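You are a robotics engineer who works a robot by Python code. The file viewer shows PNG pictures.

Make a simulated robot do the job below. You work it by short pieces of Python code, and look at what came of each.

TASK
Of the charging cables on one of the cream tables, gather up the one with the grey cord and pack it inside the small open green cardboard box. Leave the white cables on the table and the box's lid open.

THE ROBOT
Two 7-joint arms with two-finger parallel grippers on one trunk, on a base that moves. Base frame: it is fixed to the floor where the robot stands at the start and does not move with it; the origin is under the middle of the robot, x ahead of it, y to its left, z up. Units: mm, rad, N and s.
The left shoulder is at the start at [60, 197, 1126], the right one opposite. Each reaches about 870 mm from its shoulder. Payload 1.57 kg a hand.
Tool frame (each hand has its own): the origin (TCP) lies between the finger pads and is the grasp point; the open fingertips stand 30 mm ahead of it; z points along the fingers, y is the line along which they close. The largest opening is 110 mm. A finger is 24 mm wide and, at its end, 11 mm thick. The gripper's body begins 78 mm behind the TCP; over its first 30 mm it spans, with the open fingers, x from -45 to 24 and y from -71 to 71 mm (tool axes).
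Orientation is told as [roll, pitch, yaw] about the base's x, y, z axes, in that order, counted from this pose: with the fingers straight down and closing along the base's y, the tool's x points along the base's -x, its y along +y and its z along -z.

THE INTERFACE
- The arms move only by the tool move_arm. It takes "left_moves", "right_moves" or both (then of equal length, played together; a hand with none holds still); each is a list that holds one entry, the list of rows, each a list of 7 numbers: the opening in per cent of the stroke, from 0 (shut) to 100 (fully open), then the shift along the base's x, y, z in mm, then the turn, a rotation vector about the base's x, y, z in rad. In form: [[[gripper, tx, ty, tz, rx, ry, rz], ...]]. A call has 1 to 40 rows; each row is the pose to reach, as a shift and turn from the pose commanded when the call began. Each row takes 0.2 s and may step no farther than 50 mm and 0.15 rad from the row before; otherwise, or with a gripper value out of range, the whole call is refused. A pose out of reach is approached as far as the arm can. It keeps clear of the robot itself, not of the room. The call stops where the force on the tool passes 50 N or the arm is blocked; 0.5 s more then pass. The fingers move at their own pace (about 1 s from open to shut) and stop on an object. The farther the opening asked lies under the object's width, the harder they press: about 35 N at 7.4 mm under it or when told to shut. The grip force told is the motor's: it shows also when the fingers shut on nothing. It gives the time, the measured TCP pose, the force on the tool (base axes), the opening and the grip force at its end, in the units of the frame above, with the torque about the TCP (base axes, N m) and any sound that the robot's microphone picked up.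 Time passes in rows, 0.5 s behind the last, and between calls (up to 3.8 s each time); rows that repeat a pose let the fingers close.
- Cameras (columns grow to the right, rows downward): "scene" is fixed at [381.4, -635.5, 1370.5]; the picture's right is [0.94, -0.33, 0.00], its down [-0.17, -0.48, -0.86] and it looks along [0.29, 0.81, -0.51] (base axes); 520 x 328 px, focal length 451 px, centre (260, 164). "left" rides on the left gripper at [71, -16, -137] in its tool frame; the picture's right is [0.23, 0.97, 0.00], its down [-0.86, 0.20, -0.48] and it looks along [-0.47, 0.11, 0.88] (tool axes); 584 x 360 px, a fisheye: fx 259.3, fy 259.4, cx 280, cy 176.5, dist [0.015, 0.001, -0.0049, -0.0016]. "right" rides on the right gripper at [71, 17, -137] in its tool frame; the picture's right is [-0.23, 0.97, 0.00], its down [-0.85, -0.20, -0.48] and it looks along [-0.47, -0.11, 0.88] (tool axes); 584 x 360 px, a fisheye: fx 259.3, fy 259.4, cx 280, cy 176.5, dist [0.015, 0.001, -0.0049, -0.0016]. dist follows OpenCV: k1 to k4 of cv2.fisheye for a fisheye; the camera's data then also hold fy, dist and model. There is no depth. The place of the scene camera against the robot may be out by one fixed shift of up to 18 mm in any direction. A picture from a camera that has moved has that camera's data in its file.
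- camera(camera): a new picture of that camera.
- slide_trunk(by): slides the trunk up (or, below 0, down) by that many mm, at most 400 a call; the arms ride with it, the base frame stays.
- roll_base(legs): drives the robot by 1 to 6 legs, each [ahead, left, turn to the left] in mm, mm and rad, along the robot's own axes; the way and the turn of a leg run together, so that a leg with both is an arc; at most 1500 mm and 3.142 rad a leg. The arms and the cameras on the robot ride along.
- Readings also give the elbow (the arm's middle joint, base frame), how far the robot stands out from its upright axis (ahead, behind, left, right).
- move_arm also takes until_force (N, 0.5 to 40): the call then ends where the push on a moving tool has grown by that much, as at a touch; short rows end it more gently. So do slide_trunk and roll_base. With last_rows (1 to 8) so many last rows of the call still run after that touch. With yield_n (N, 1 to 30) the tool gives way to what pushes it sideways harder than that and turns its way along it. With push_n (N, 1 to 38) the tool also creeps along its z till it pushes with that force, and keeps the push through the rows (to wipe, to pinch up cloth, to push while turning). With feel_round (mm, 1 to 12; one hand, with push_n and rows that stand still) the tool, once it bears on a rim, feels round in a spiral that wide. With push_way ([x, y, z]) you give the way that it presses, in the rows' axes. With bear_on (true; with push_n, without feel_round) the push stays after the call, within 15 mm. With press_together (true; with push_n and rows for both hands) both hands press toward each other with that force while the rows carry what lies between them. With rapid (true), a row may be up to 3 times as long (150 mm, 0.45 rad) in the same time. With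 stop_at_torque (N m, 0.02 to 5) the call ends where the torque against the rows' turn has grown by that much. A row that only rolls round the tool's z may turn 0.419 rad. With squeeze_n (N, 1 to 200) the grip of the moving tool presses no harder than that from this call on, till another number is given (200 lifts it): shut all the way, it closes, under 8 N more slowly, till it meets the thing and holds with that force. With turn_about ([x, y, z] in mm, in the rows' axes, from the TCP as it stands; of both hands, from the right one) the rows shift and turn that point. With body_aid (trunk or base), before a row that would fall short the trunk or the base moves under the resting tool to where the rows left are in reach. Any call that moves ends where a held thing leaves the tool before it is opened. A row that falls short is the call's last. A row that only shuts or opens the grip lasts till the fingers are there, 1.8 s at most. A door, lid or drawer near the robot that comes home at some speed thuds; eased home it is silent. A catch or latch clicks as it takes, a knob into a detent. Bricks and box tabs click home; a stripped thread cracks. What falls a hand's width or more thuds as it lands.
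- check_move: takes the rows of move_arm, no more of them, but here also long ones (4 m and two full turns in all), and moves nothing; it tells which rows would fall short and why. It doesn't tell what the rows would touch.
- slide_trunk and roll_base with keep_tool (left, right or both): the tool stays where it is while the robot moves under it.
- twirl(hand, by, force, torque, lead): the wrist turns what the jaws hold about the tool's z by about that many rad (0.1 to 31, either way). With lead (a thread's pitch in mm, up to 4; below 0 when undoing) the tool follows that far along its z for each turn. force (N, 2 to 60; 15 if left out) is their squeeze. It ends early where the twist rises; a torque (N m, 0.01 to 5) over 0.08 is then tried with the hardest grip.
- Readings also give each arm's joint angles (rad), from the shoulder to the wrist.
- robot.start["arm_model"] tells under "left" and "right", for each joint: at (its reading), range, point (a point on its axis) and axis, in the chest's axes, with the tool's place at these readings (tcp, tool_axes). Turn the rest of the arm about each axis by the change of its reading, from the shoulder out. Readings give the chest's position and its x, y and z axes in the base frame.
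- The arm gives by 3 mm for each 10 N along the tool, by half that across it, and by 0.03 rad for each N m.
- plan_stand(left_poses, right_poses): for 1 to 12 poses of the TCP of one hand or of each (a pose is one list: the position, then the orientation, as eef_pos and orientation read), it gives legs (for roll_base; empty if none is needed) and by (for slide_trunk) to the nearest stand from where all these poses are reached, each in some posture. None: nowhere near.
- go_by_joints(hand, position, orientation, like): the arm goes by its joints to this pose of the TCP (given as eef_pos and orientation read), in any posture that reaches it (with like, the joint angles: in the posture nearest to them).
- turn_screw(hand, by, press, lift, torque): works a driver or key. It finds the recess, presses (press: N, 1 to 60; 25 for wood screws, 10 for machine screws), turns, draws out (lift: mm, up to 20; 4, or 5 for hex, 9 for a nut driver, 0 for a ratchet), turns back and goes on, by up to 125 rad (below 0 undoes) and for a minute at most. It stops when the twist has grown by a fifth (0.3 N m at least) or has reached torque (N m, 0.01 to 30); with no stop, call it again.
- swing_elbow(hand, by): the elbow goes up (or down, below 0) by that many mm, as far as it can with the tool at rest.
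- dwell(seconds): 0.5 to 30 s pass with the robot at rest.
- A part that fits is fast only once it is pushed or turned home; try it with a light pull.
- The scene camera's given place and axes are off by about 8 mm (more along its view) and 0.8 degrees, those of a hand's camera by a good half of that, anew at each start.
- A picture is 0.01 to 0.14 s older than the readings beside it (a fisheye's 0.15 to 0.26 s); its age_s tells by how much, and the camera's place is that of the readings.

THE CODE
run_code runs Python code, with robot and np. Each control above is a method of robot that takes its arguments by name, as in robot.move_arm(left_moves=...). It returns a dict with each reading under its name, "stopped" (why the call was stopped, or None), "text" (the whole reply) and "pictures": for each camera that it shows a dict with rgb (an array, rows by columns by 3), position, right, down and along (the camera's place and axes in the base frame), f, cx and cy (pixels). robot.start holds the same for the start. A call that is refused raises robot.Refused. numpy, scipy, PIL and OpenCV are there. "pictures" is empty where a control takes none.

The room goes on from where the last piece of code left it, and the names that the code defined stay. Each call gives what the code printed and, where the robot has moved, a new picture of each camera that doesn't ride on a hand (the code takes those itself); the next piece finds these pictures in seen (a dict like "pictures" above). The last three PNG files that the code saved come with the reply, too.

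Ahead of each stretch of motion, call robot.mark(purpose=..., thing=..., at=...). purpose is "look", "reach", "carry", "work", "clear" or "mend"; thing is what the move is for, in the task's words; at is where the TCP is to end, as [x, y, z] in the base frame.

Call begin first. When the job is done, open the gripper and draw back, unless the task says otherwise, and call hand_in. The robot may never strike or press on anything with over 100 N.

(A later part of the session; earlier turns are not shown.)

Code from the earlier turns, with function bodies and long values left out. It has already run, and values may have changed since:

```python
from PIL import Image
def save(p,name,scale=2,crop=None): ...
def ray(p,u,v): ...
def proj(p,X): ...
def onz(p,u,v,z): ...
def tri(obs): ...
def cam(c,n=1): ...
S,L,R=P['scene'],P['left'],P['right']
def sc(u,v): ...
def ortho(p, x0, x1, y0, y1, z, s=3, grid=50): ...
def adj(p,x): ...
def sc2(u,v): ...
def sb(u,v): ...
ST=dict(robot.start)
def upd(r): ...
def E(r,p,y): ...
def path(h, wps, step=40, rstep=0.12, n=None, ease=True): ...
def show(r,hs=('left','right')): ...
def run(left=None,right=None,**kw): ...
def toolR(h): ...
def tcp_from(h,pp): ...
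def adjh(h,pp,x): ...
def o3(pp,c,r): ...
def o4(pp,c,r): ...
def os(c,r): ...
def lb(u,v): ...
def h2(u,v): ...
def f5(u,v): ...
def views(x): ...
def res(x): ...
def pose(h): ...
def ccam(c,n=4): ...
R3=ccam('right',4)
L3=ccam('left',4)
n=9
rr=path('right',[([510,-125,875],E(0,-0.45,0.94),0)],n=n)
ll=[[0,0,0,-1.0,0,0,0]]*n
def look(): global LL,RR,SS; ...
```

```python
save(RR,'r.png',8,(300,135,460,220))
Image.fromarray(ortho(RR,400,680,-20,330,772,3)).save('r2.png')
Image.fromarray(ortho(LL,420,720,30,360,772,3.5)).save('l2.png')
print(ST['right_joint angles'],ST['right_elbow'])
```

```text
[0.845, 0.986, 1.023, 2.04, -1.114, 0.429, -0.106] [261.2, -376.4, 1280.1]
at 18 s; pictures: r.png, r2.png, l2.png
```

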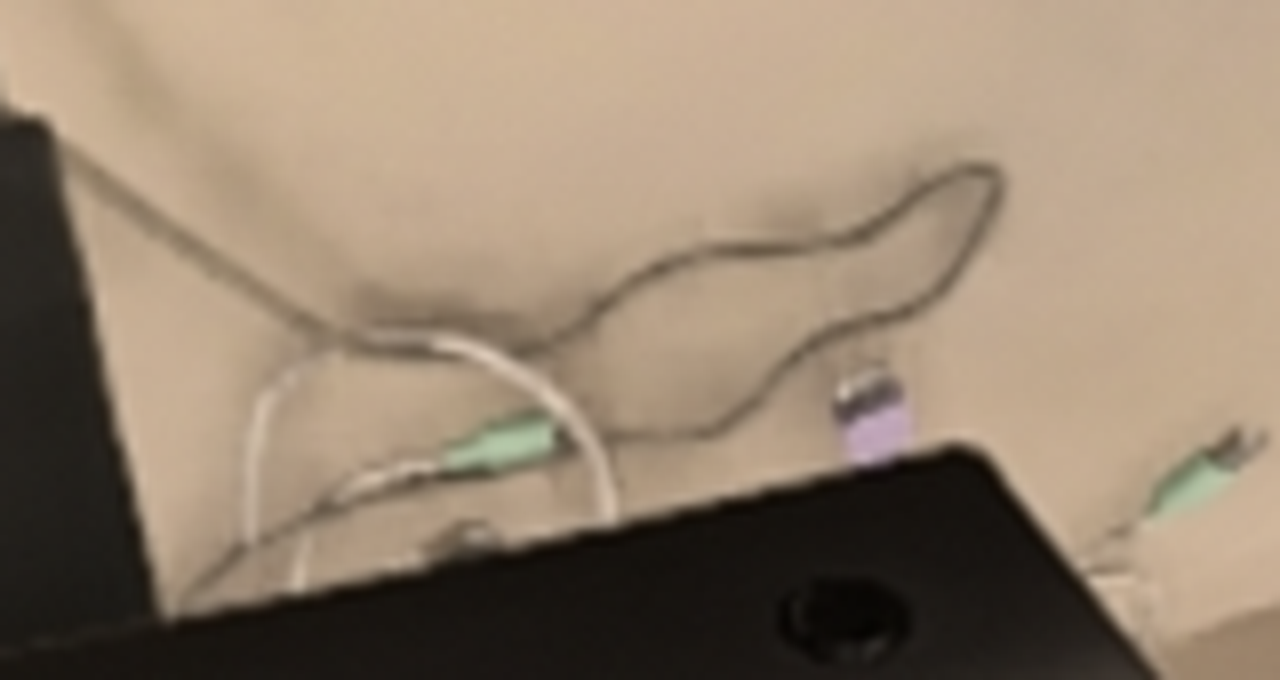

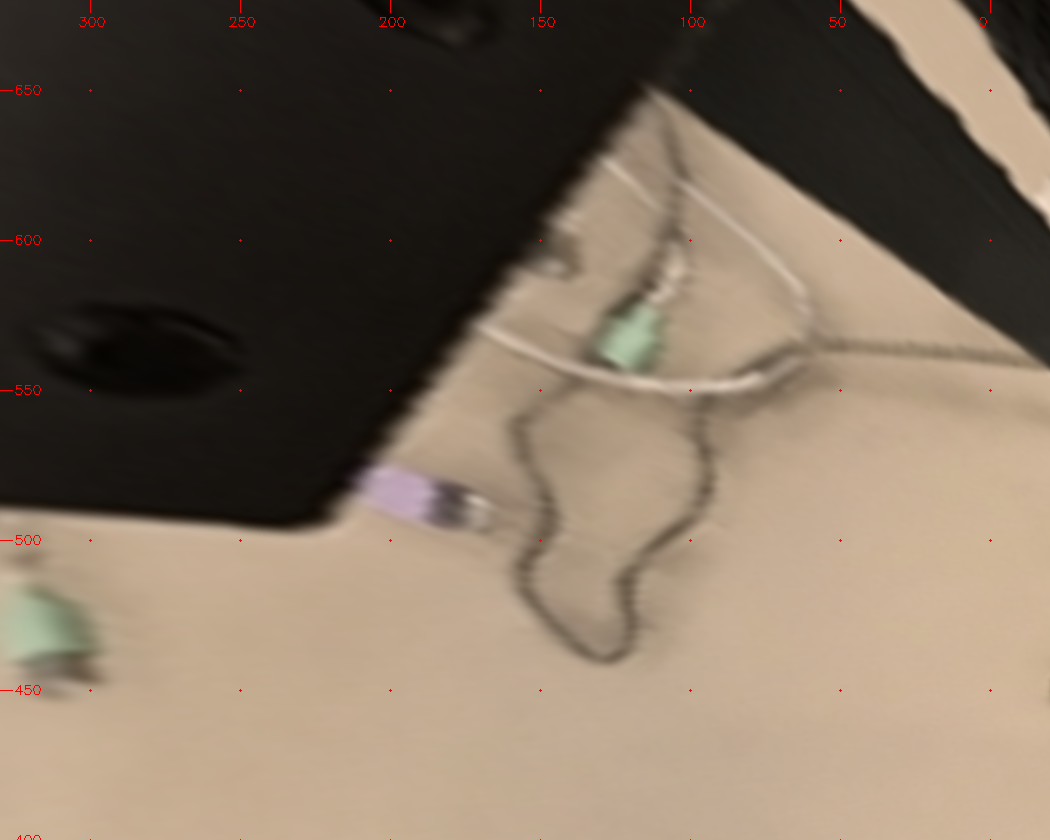

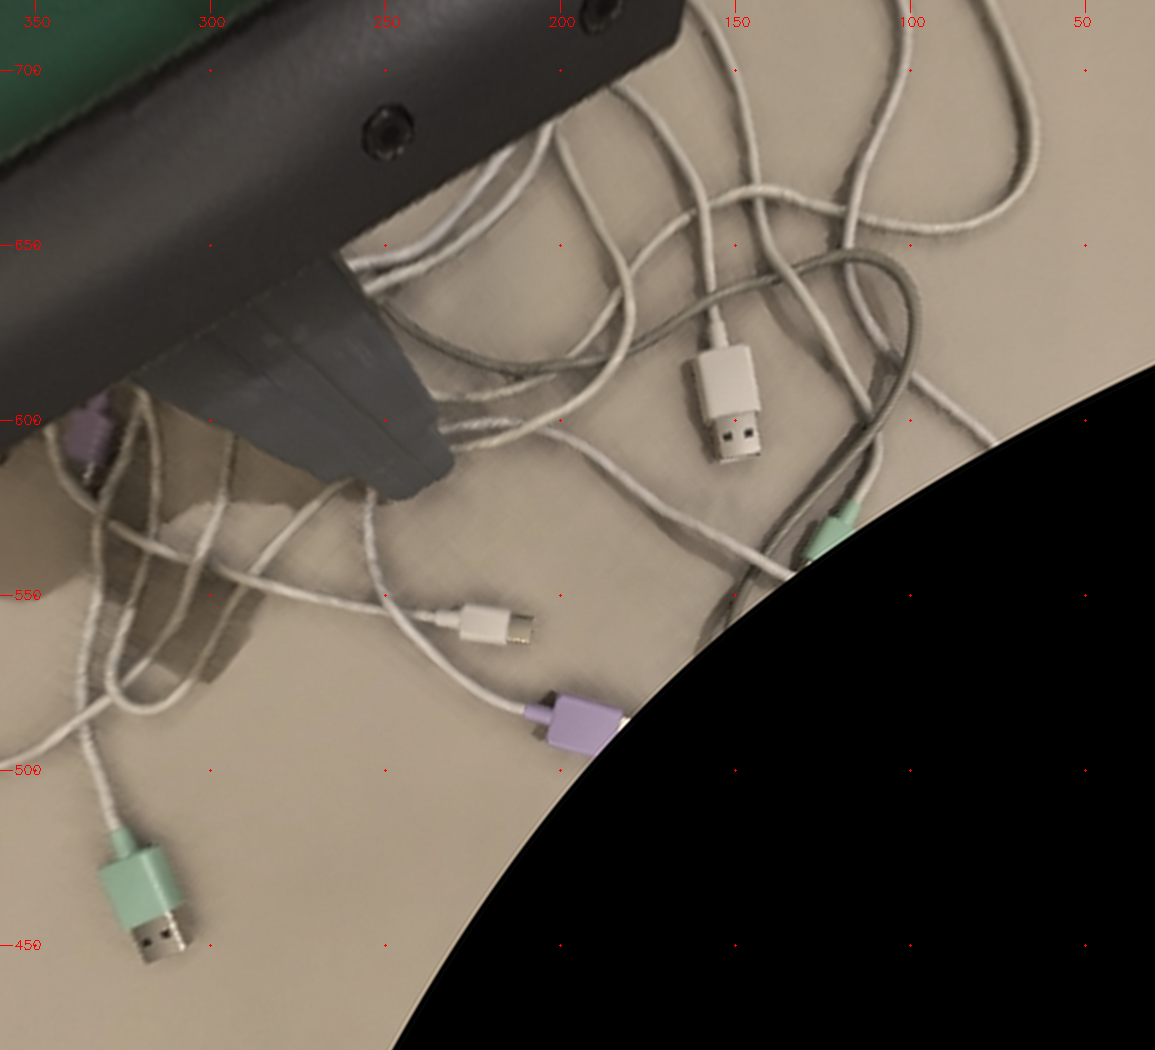

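```python
rr=path('right',[([560,-295,960],E(0,-0.8,0.7),0)],n=13)
print(robot.check_move(right_moves=[rr])['text'])
r=run(right=rr); print(ST['right_elbow'])
look()
Image.fromarray(ortho(RR,400,760,-60,330,772,2.5)).save('r2.png')
```

```text
every row is in reach
t 21.4 stopped None
right [559.0, -296.0, 961.1] [-0.003, -0.797, 0.702] F [-0.1, 0.1, -0.3] open 14.5 gf 20.0
[131.2, -490.2, 1212.3]
at 22 s; pictures: scene, r.png, s.png, r2.png
```

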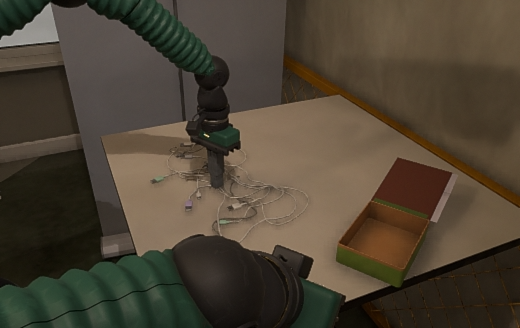

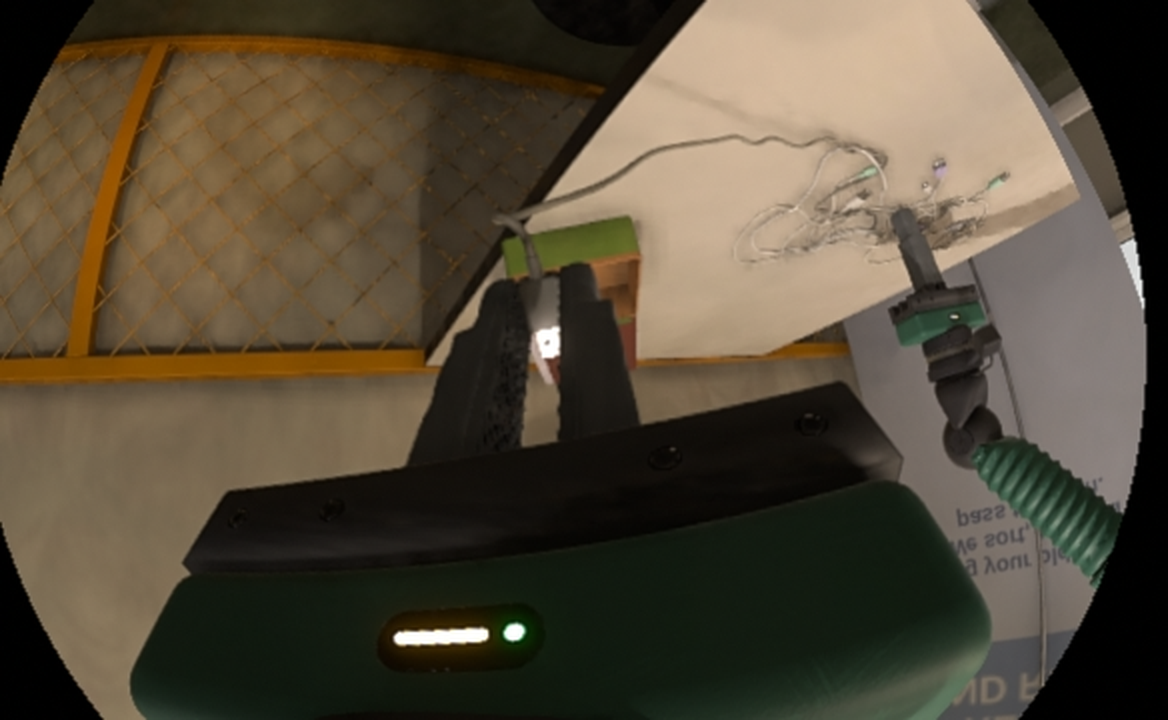

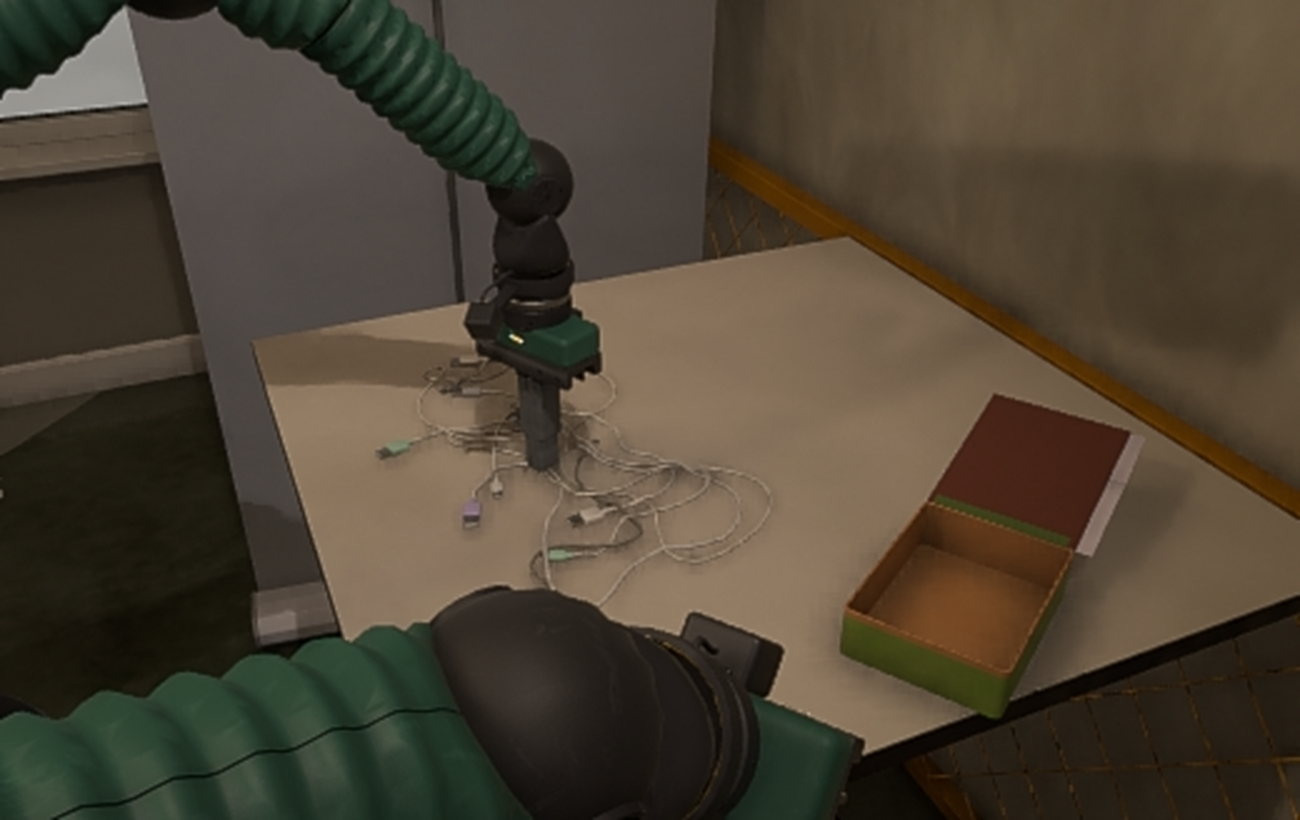

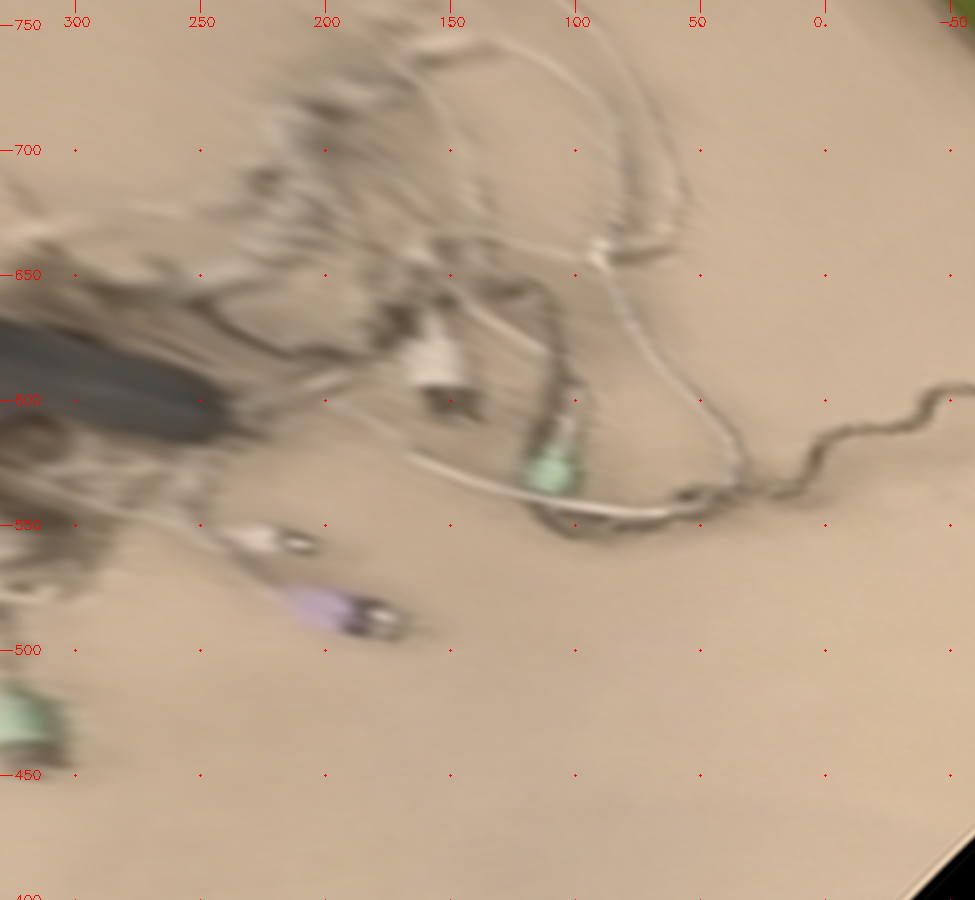

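```python
rr=path('right',[([690,-380,1100],E(0,-1.15,0.35),0)],n=13)
print(robot.check_move(right_moves=[rr])['text'])
r=run(right=rr); print(ST['right_elbow'])
look()
```

```text
every row is in reach
t 25.4 stopped None
right [688.0, -378.1, 1099.0] [-0.01, -1.158, 0.357] F [0.5, 0.7, -0.2] open 14.5 gf 21.1
[167.4, -477.9, 1216.9]
at 26 s; pictures: scene, l.png, r.png, s.png
```

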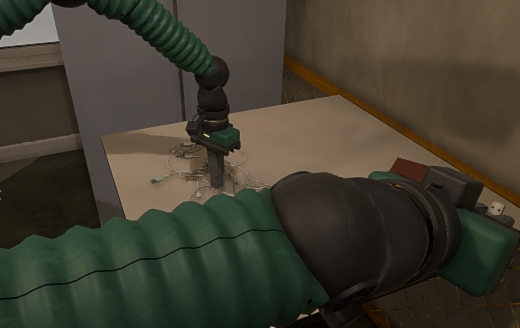

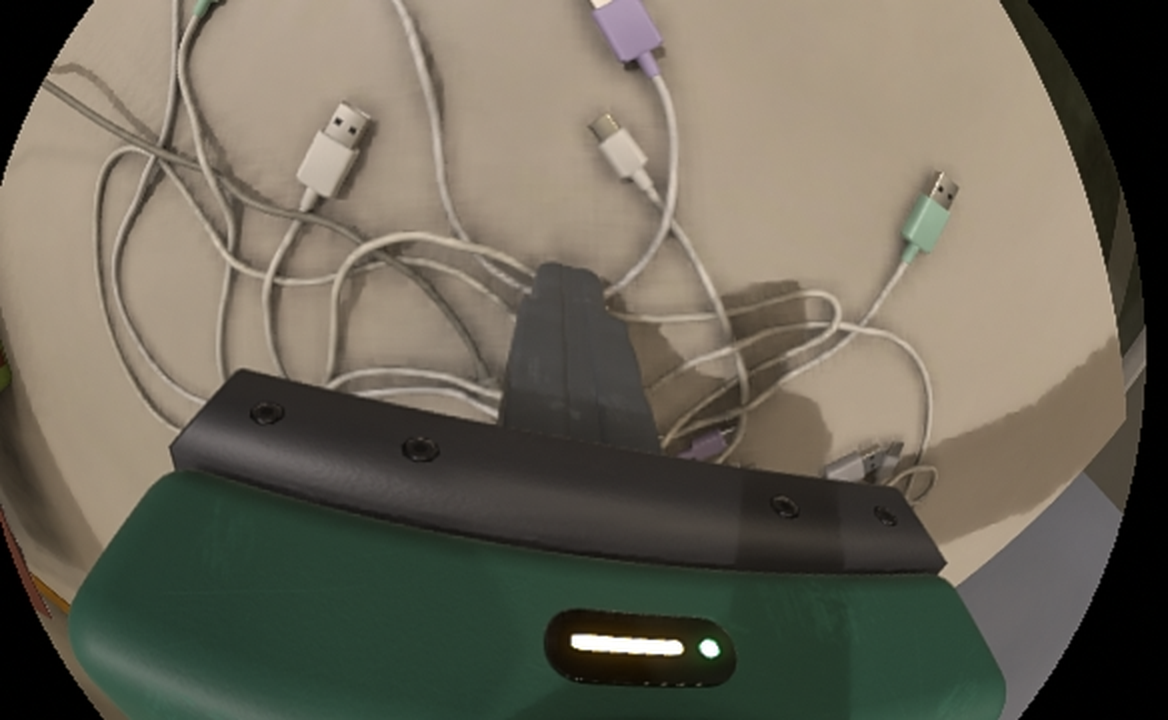

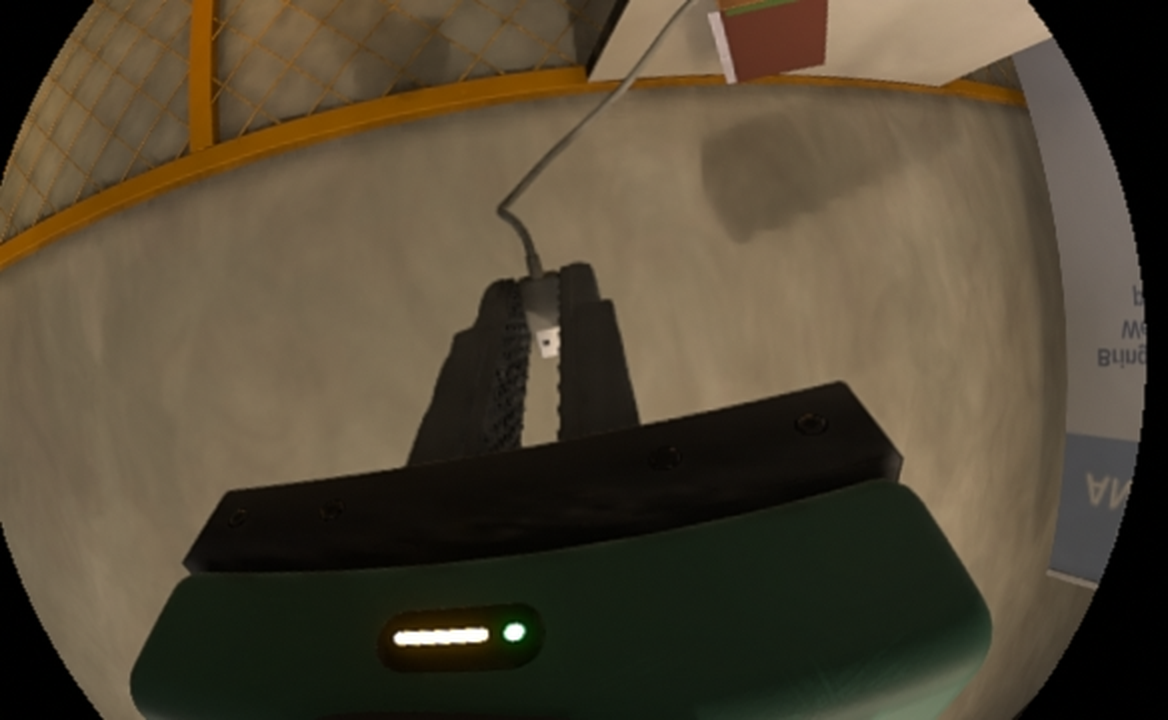

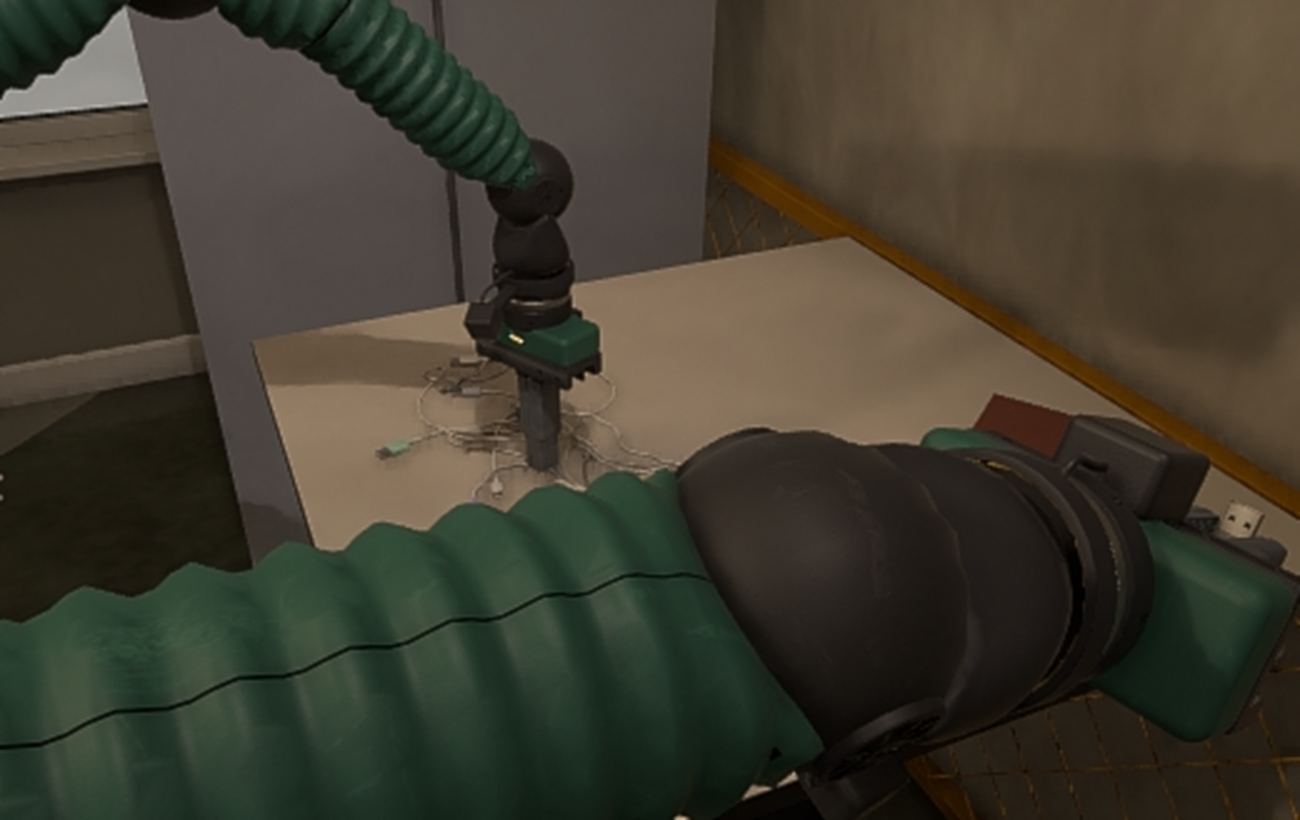

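```python
rr=path('right',[([715,-465,1175],E(0,-1.2,0.15),0)],n=10)
print(robot.check_move(right_moves=[rr])['text'])
r=run(right=rr); print(ST['right_elbow'])
look()
```

```text
every row is in reach
t 28.0 stopped None
right [713.1, -465.5, 1176.2] [-0.002, -1.198, 0.15] F [0.4, -0.3, 0.6] open 14.5 gf 20.4
[176.6, -460.9, 1245.1]
at 29 s; pictures: scene, l.png, r.png, s.png
```

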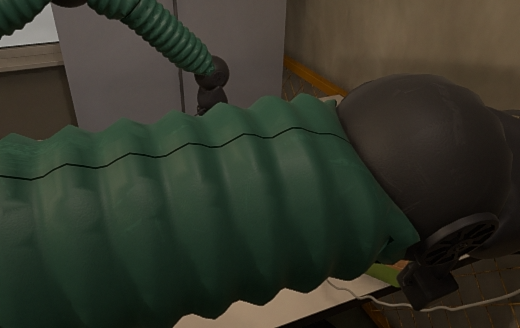

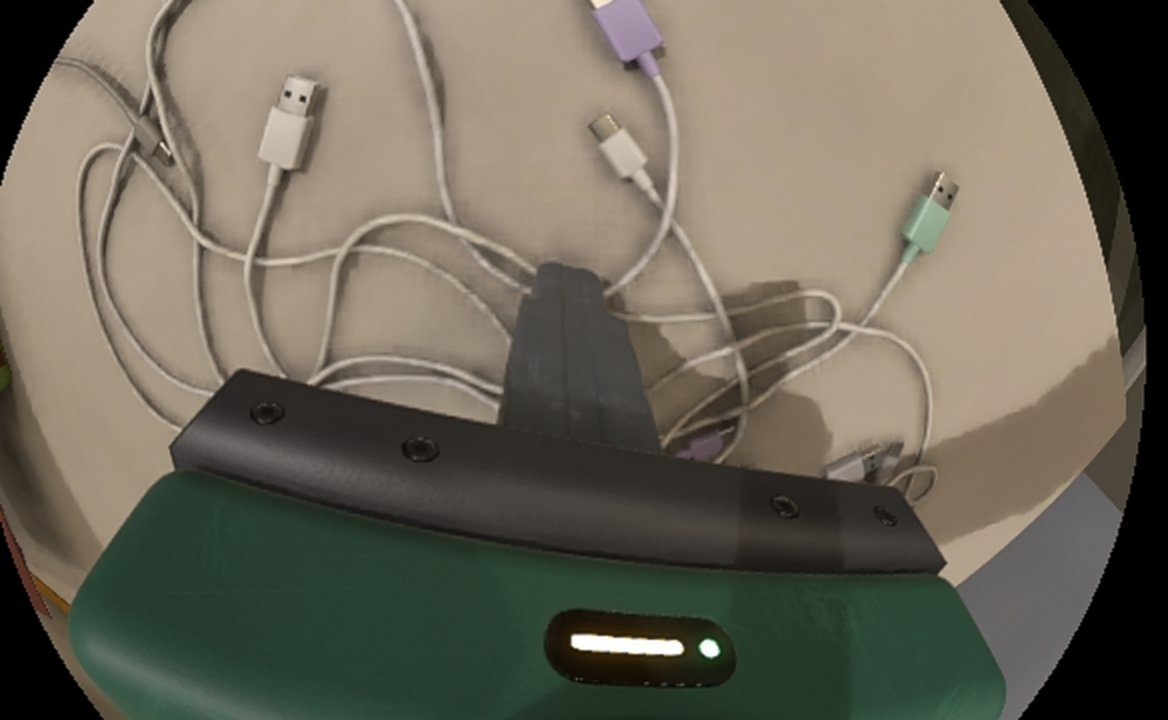

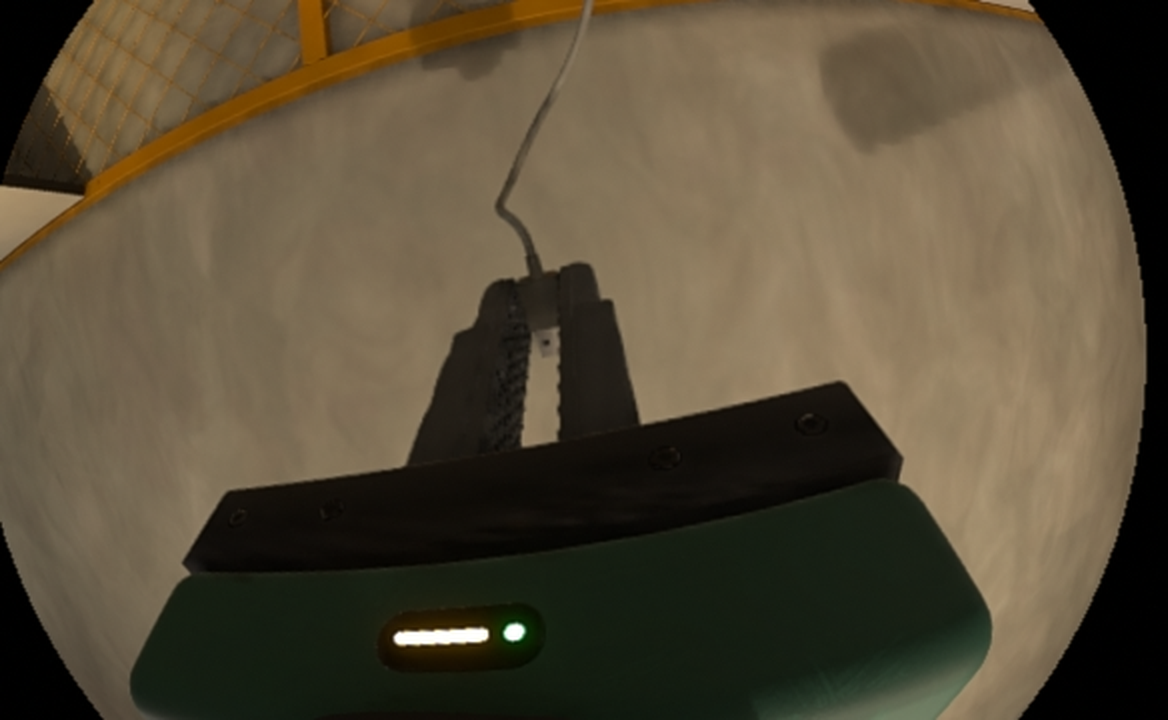

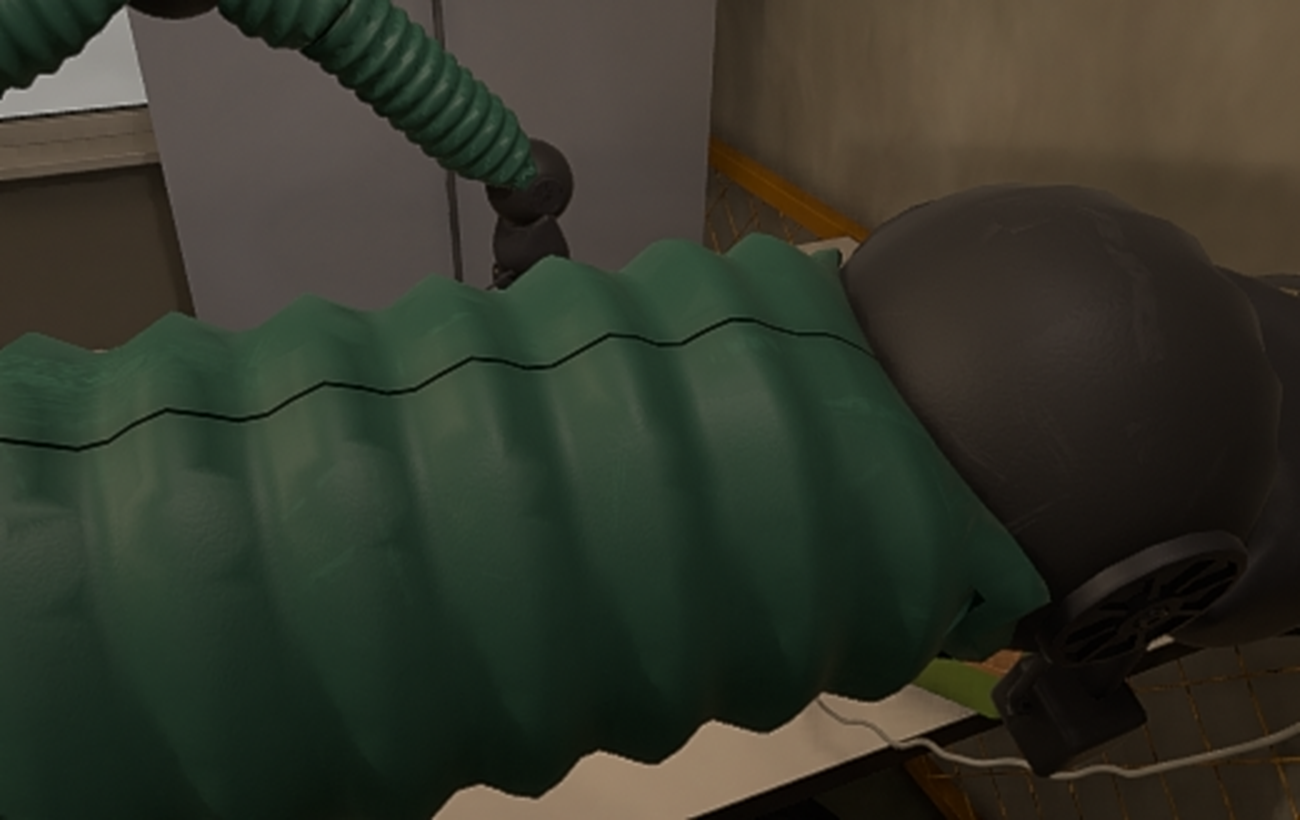

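```python
print('disc',onz(R,365,77,20),onz(R,335,92,20),onz(R,392,80,20),'base front',onz(R,300,28,250),onz(R,250,47,60))
robot.mark(purpose='carry',thing='grey cable',at=[640,-110,1580])
n=18
rr=path('right',[([680,-350,1400],E(0,-1.45,0.15),0),([640,-110,1580],E(0,-1.7,0.15),0)],n=n)
ll=path('left',[([585,240,835],None,0),([520,198,880],E(0,0,1.0),40)],n=10)
ll=[[0,0,0,0,0,0,0]]*5+ll; ll=ll+[ll[-1]]*(n-len(ll))
print(robot.check_move(left_moves=[ll],right_moves=[rr])['text'])
```

```text
disc [494.66 244.51  20.  ] [539.49  95.66  20.  ] [527.07 374.87  20.  ] base front [243.57 -18.6  250.  ] [ 264.27 -219.26   60.  ]
every row is in reach
at 29 s; pictures: scene
```

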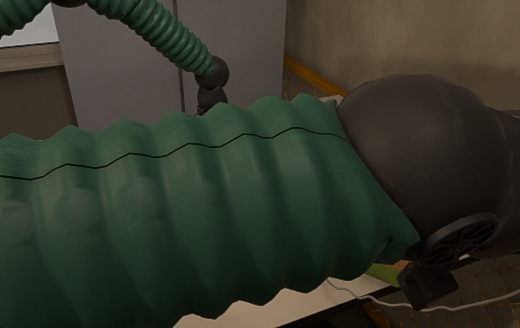

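```python
r=run(left=ll,right=rr); print(ST['right_elbow'],ST['chest position'])
look()
Image.fromarray(ortho(LL,400,700,0,360,772,3.2)).save('r.png')
```

```text
t 33.4 stopped None
left [518.3, 198.7, 878.7] [0.005, -0.003, 0.995] F [0.6, 0.1, 0.5] open 45.2 gf 0.0
right [637.7, -105.8, 1583.4] [-3.084, -1.439, -3.047] F [-0.5, 0.2, -0.6] open 14.5 gf 20.8
[119.0, -208.1, 1436.4] [3.9, 0.5, 1125.7]
at 38 s; pictures: scene, l.png, s.png, r.png
```

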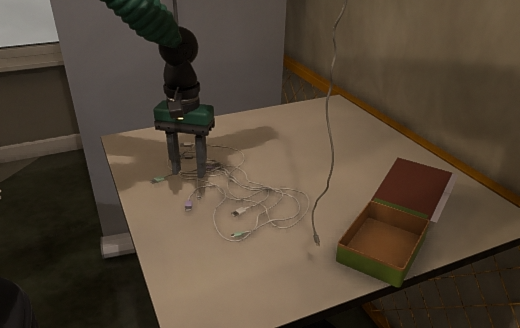

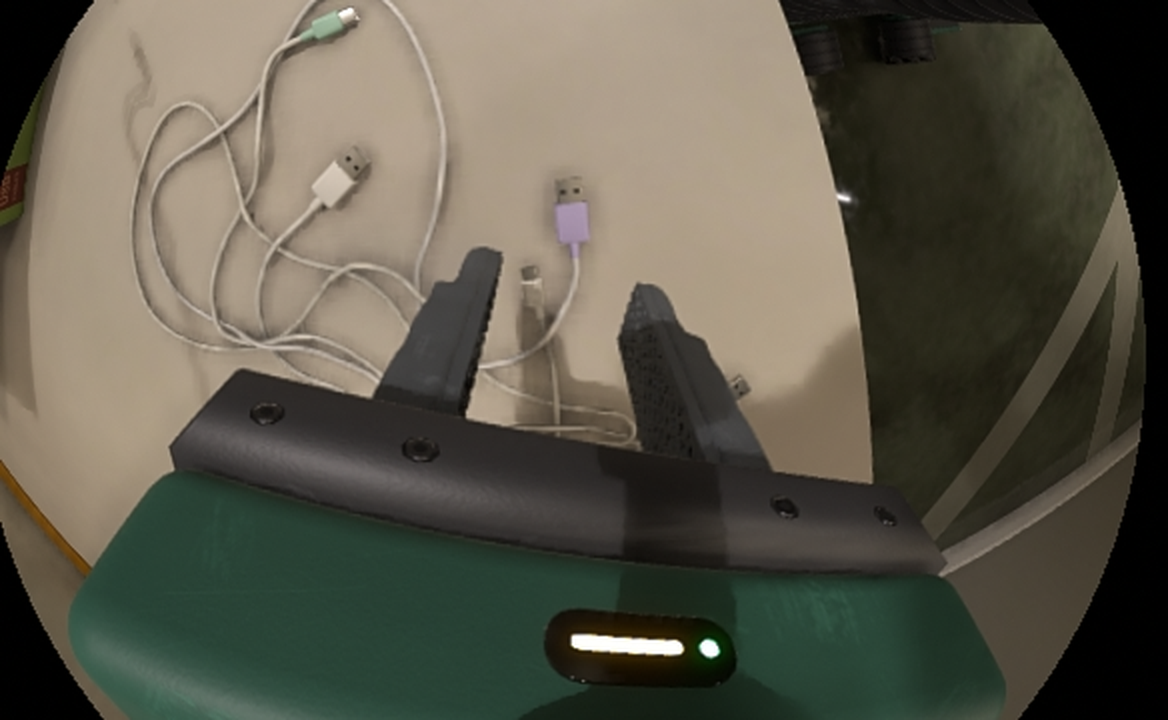

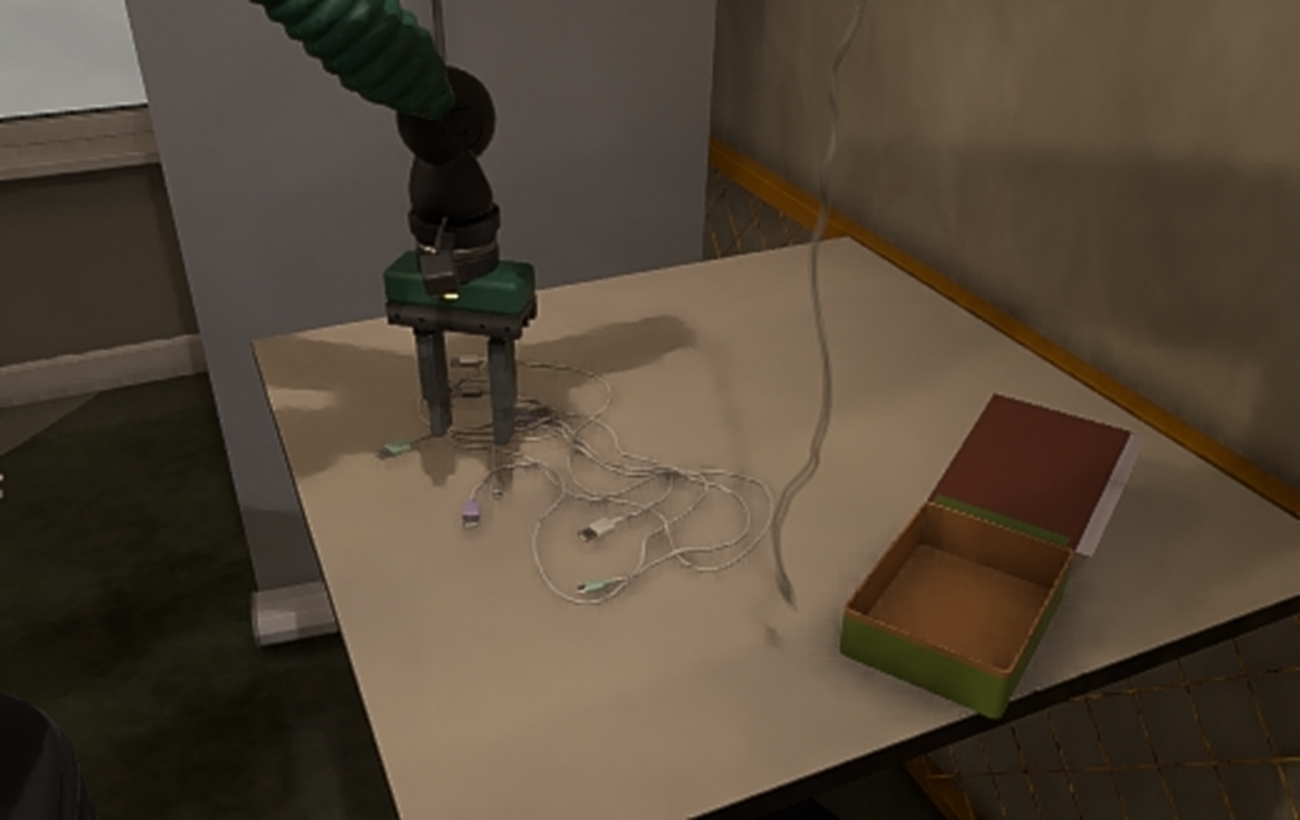

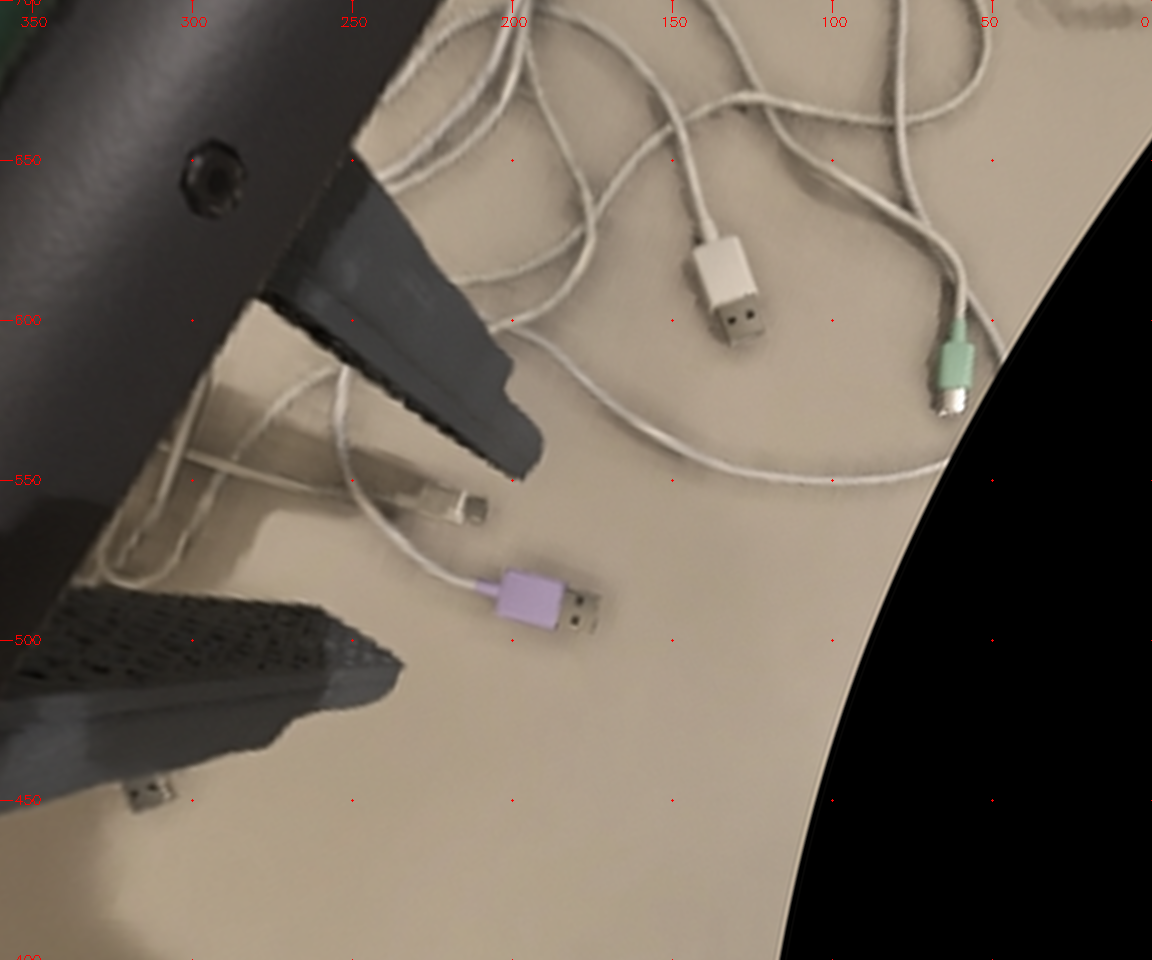

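```python
robot.mark(purpose='mend',thing='purple plug of a white cable, dragged aside',at=[492,233,802])
r=run(left=path('left',[([513,194,830],E(0,0,1.34),25),([513,194,802],None,25)],step=25))
LL=ccam('left',3); save(LL,'l.png',2); print(pose('left')[0])
```

```text
t 40.4 stopped None
left [512.7, 194.2, 804.6] [0.002, 0.003, 1.341] F [0.7, -0.2, 0.1] open 27.9 gf 0.1
[511.75 194.62 803.11]
at 40 s; pictures: scene, l.png
```

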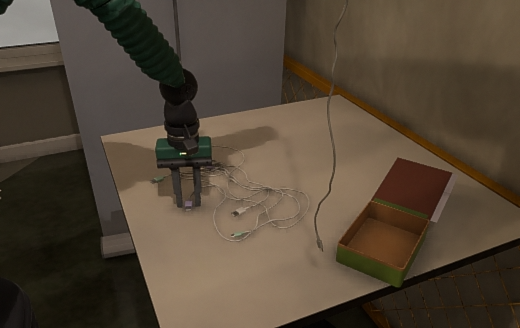

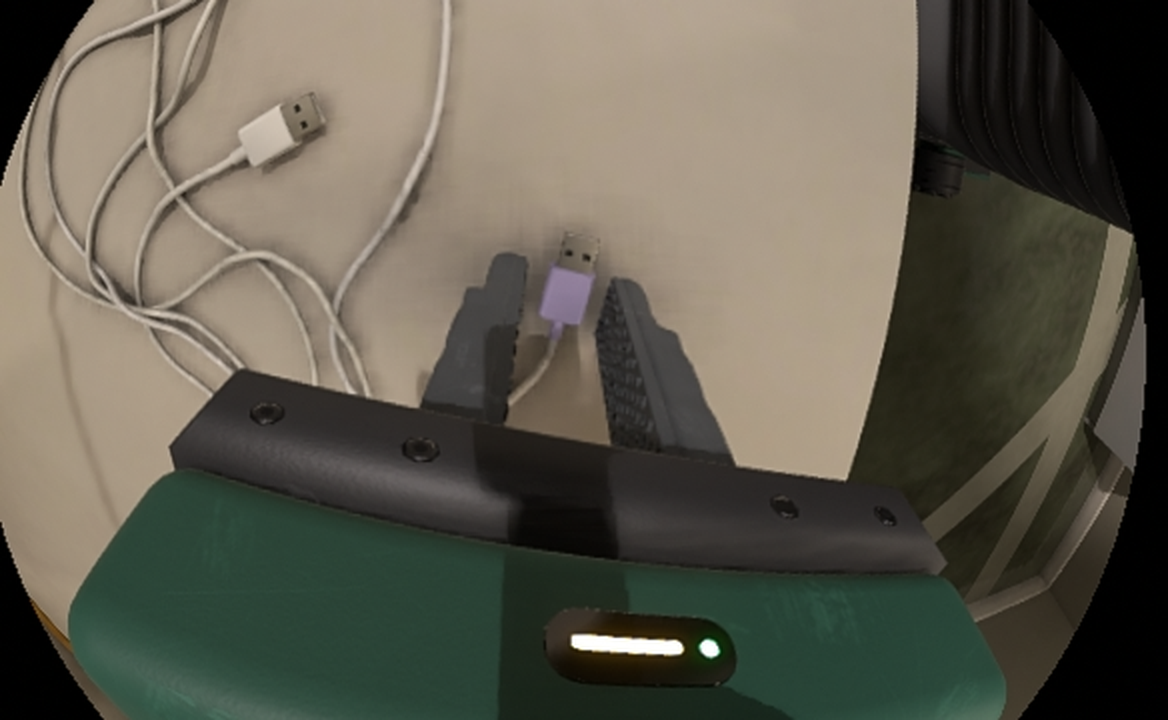

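```python
r=run(left=[[20,0,0,-2,0,0,0],[8,0,0,-2,0,0,0],[8,0,0,-2,0,0,0]],squeeze_n=12)
r=run(left=path('left',[([498,212,803],E(0,0,1.03),8),([491,234,801.5],E(0,0,0.72),8)],step=20))
r=run(left=[[26,0,0,0,0,0,0]]+[[26]+x[1:] if i<3 else x for i,x in enumerate(path('left',[([493,230,835],E(0,0,0.68),26),([572,18,830],E(0,0,0.0),0),([572,16,812],None,0)],step=35))])
LL=ccam('left',3); save(LL,'l.png',2); print(pose('left')[0])
Image.fromarray(ortho(LL,420,700,-30,300,772,3.2)).save('r.png')
```

```text
t 42.1 stopped None
left [511.9, 195.4, 802.0] [0.002, 0.005, 1.341] F [0.1, -1.4, 1.9] open 15.0 gf 10.6
t 44.0 stopped None
left [491.3, 235.0, 802.4] [-0.006, 0.001, 0.715] F [-0.1, -0.4, 0.2] open 14.9 gf 10.1
t 47.1 stopped None
left [571.3, 12.9, 813.2] [0.008, -0.001, 0.001] F [-0.1, -0.4, 0.5] open 0.1 gf 7.8
[573.63  13.92 812.73]
at 47 s; pictures: scene, l.png, r.png
```

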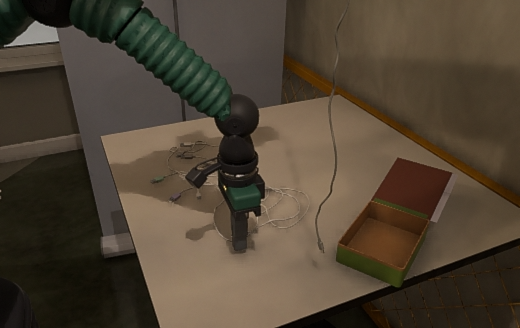

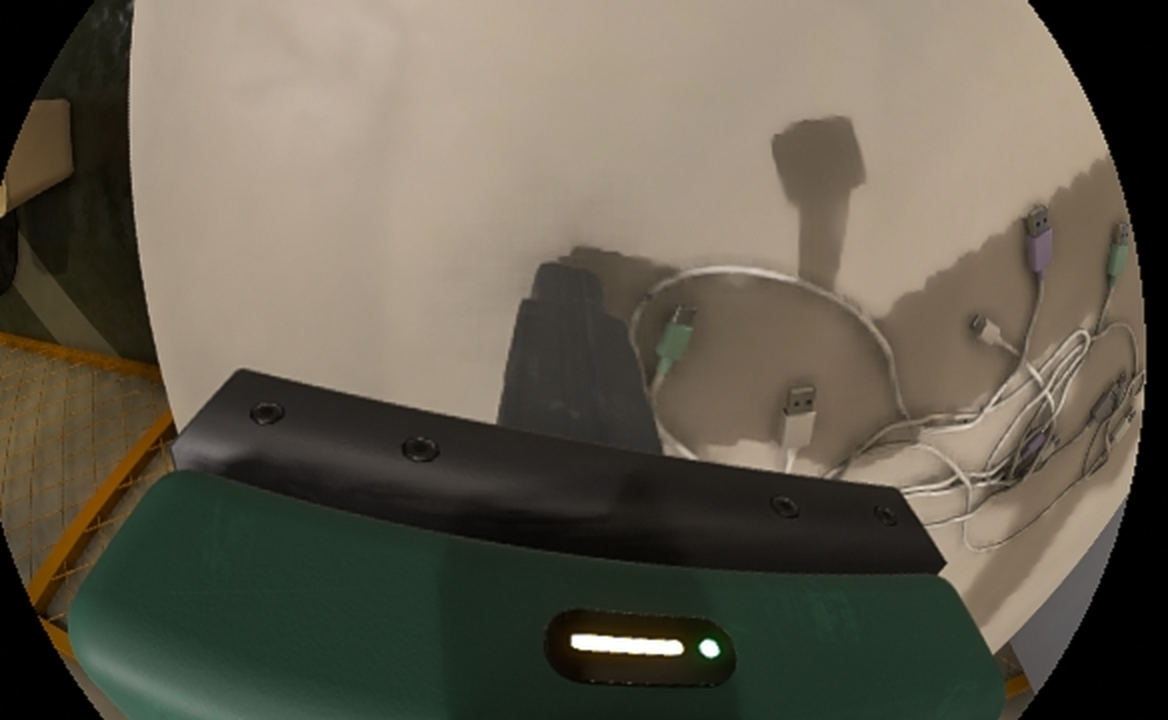

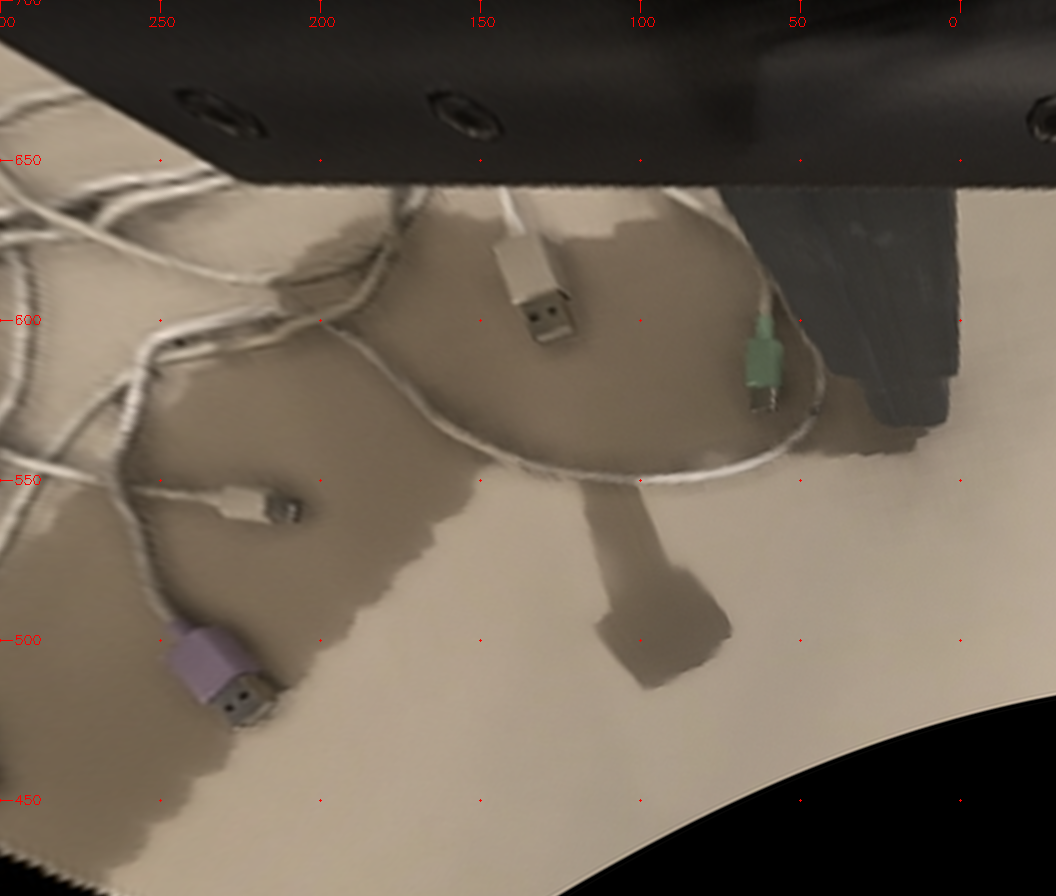

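```python
robot.mark(purpose='mend',thing='green plug of a white cable, dragged aside',at=[574,82,801])
rows=path('left',[([587,22,803],None,0),([587,22,795],None,0)],step=5,ease=False)
r=run(left=rows,until_force=2.0)
p=pose('left')[0]; print(p)
z=p[2]+0.8
r=run(left=path('left',[([586,28,z],None,0),([574,82,z],E(0,0,-0.3),0)],step=15))
LL=ccam('left',3); save(LL,'l.png',2)
Image.fromarray(ortho(LL,420,700,-30,300,772,3.2)).save('r.png')
```

```text
t 49.0 stopped stopped in row 6 (left hand): the force on the tool changed by as much as was asked; the commanded pose now lies on the row's line, as far along as the tool got
left [584.7, 23.5, 799.9] [0.008, -0.001, 0.001] F [0.5, -0.6, 0.1] open 0.1 gf 8.1
[586.98  22.2  799.41]
t 50.6 stopped None
left [571.7, 83.8, 802.9] [0.002, 0.0, -0.302] F [0.0, 0.3, 0.4] open 0.1 gf 8.3
at 51 s; pictures: scene, l.png, r.png
```

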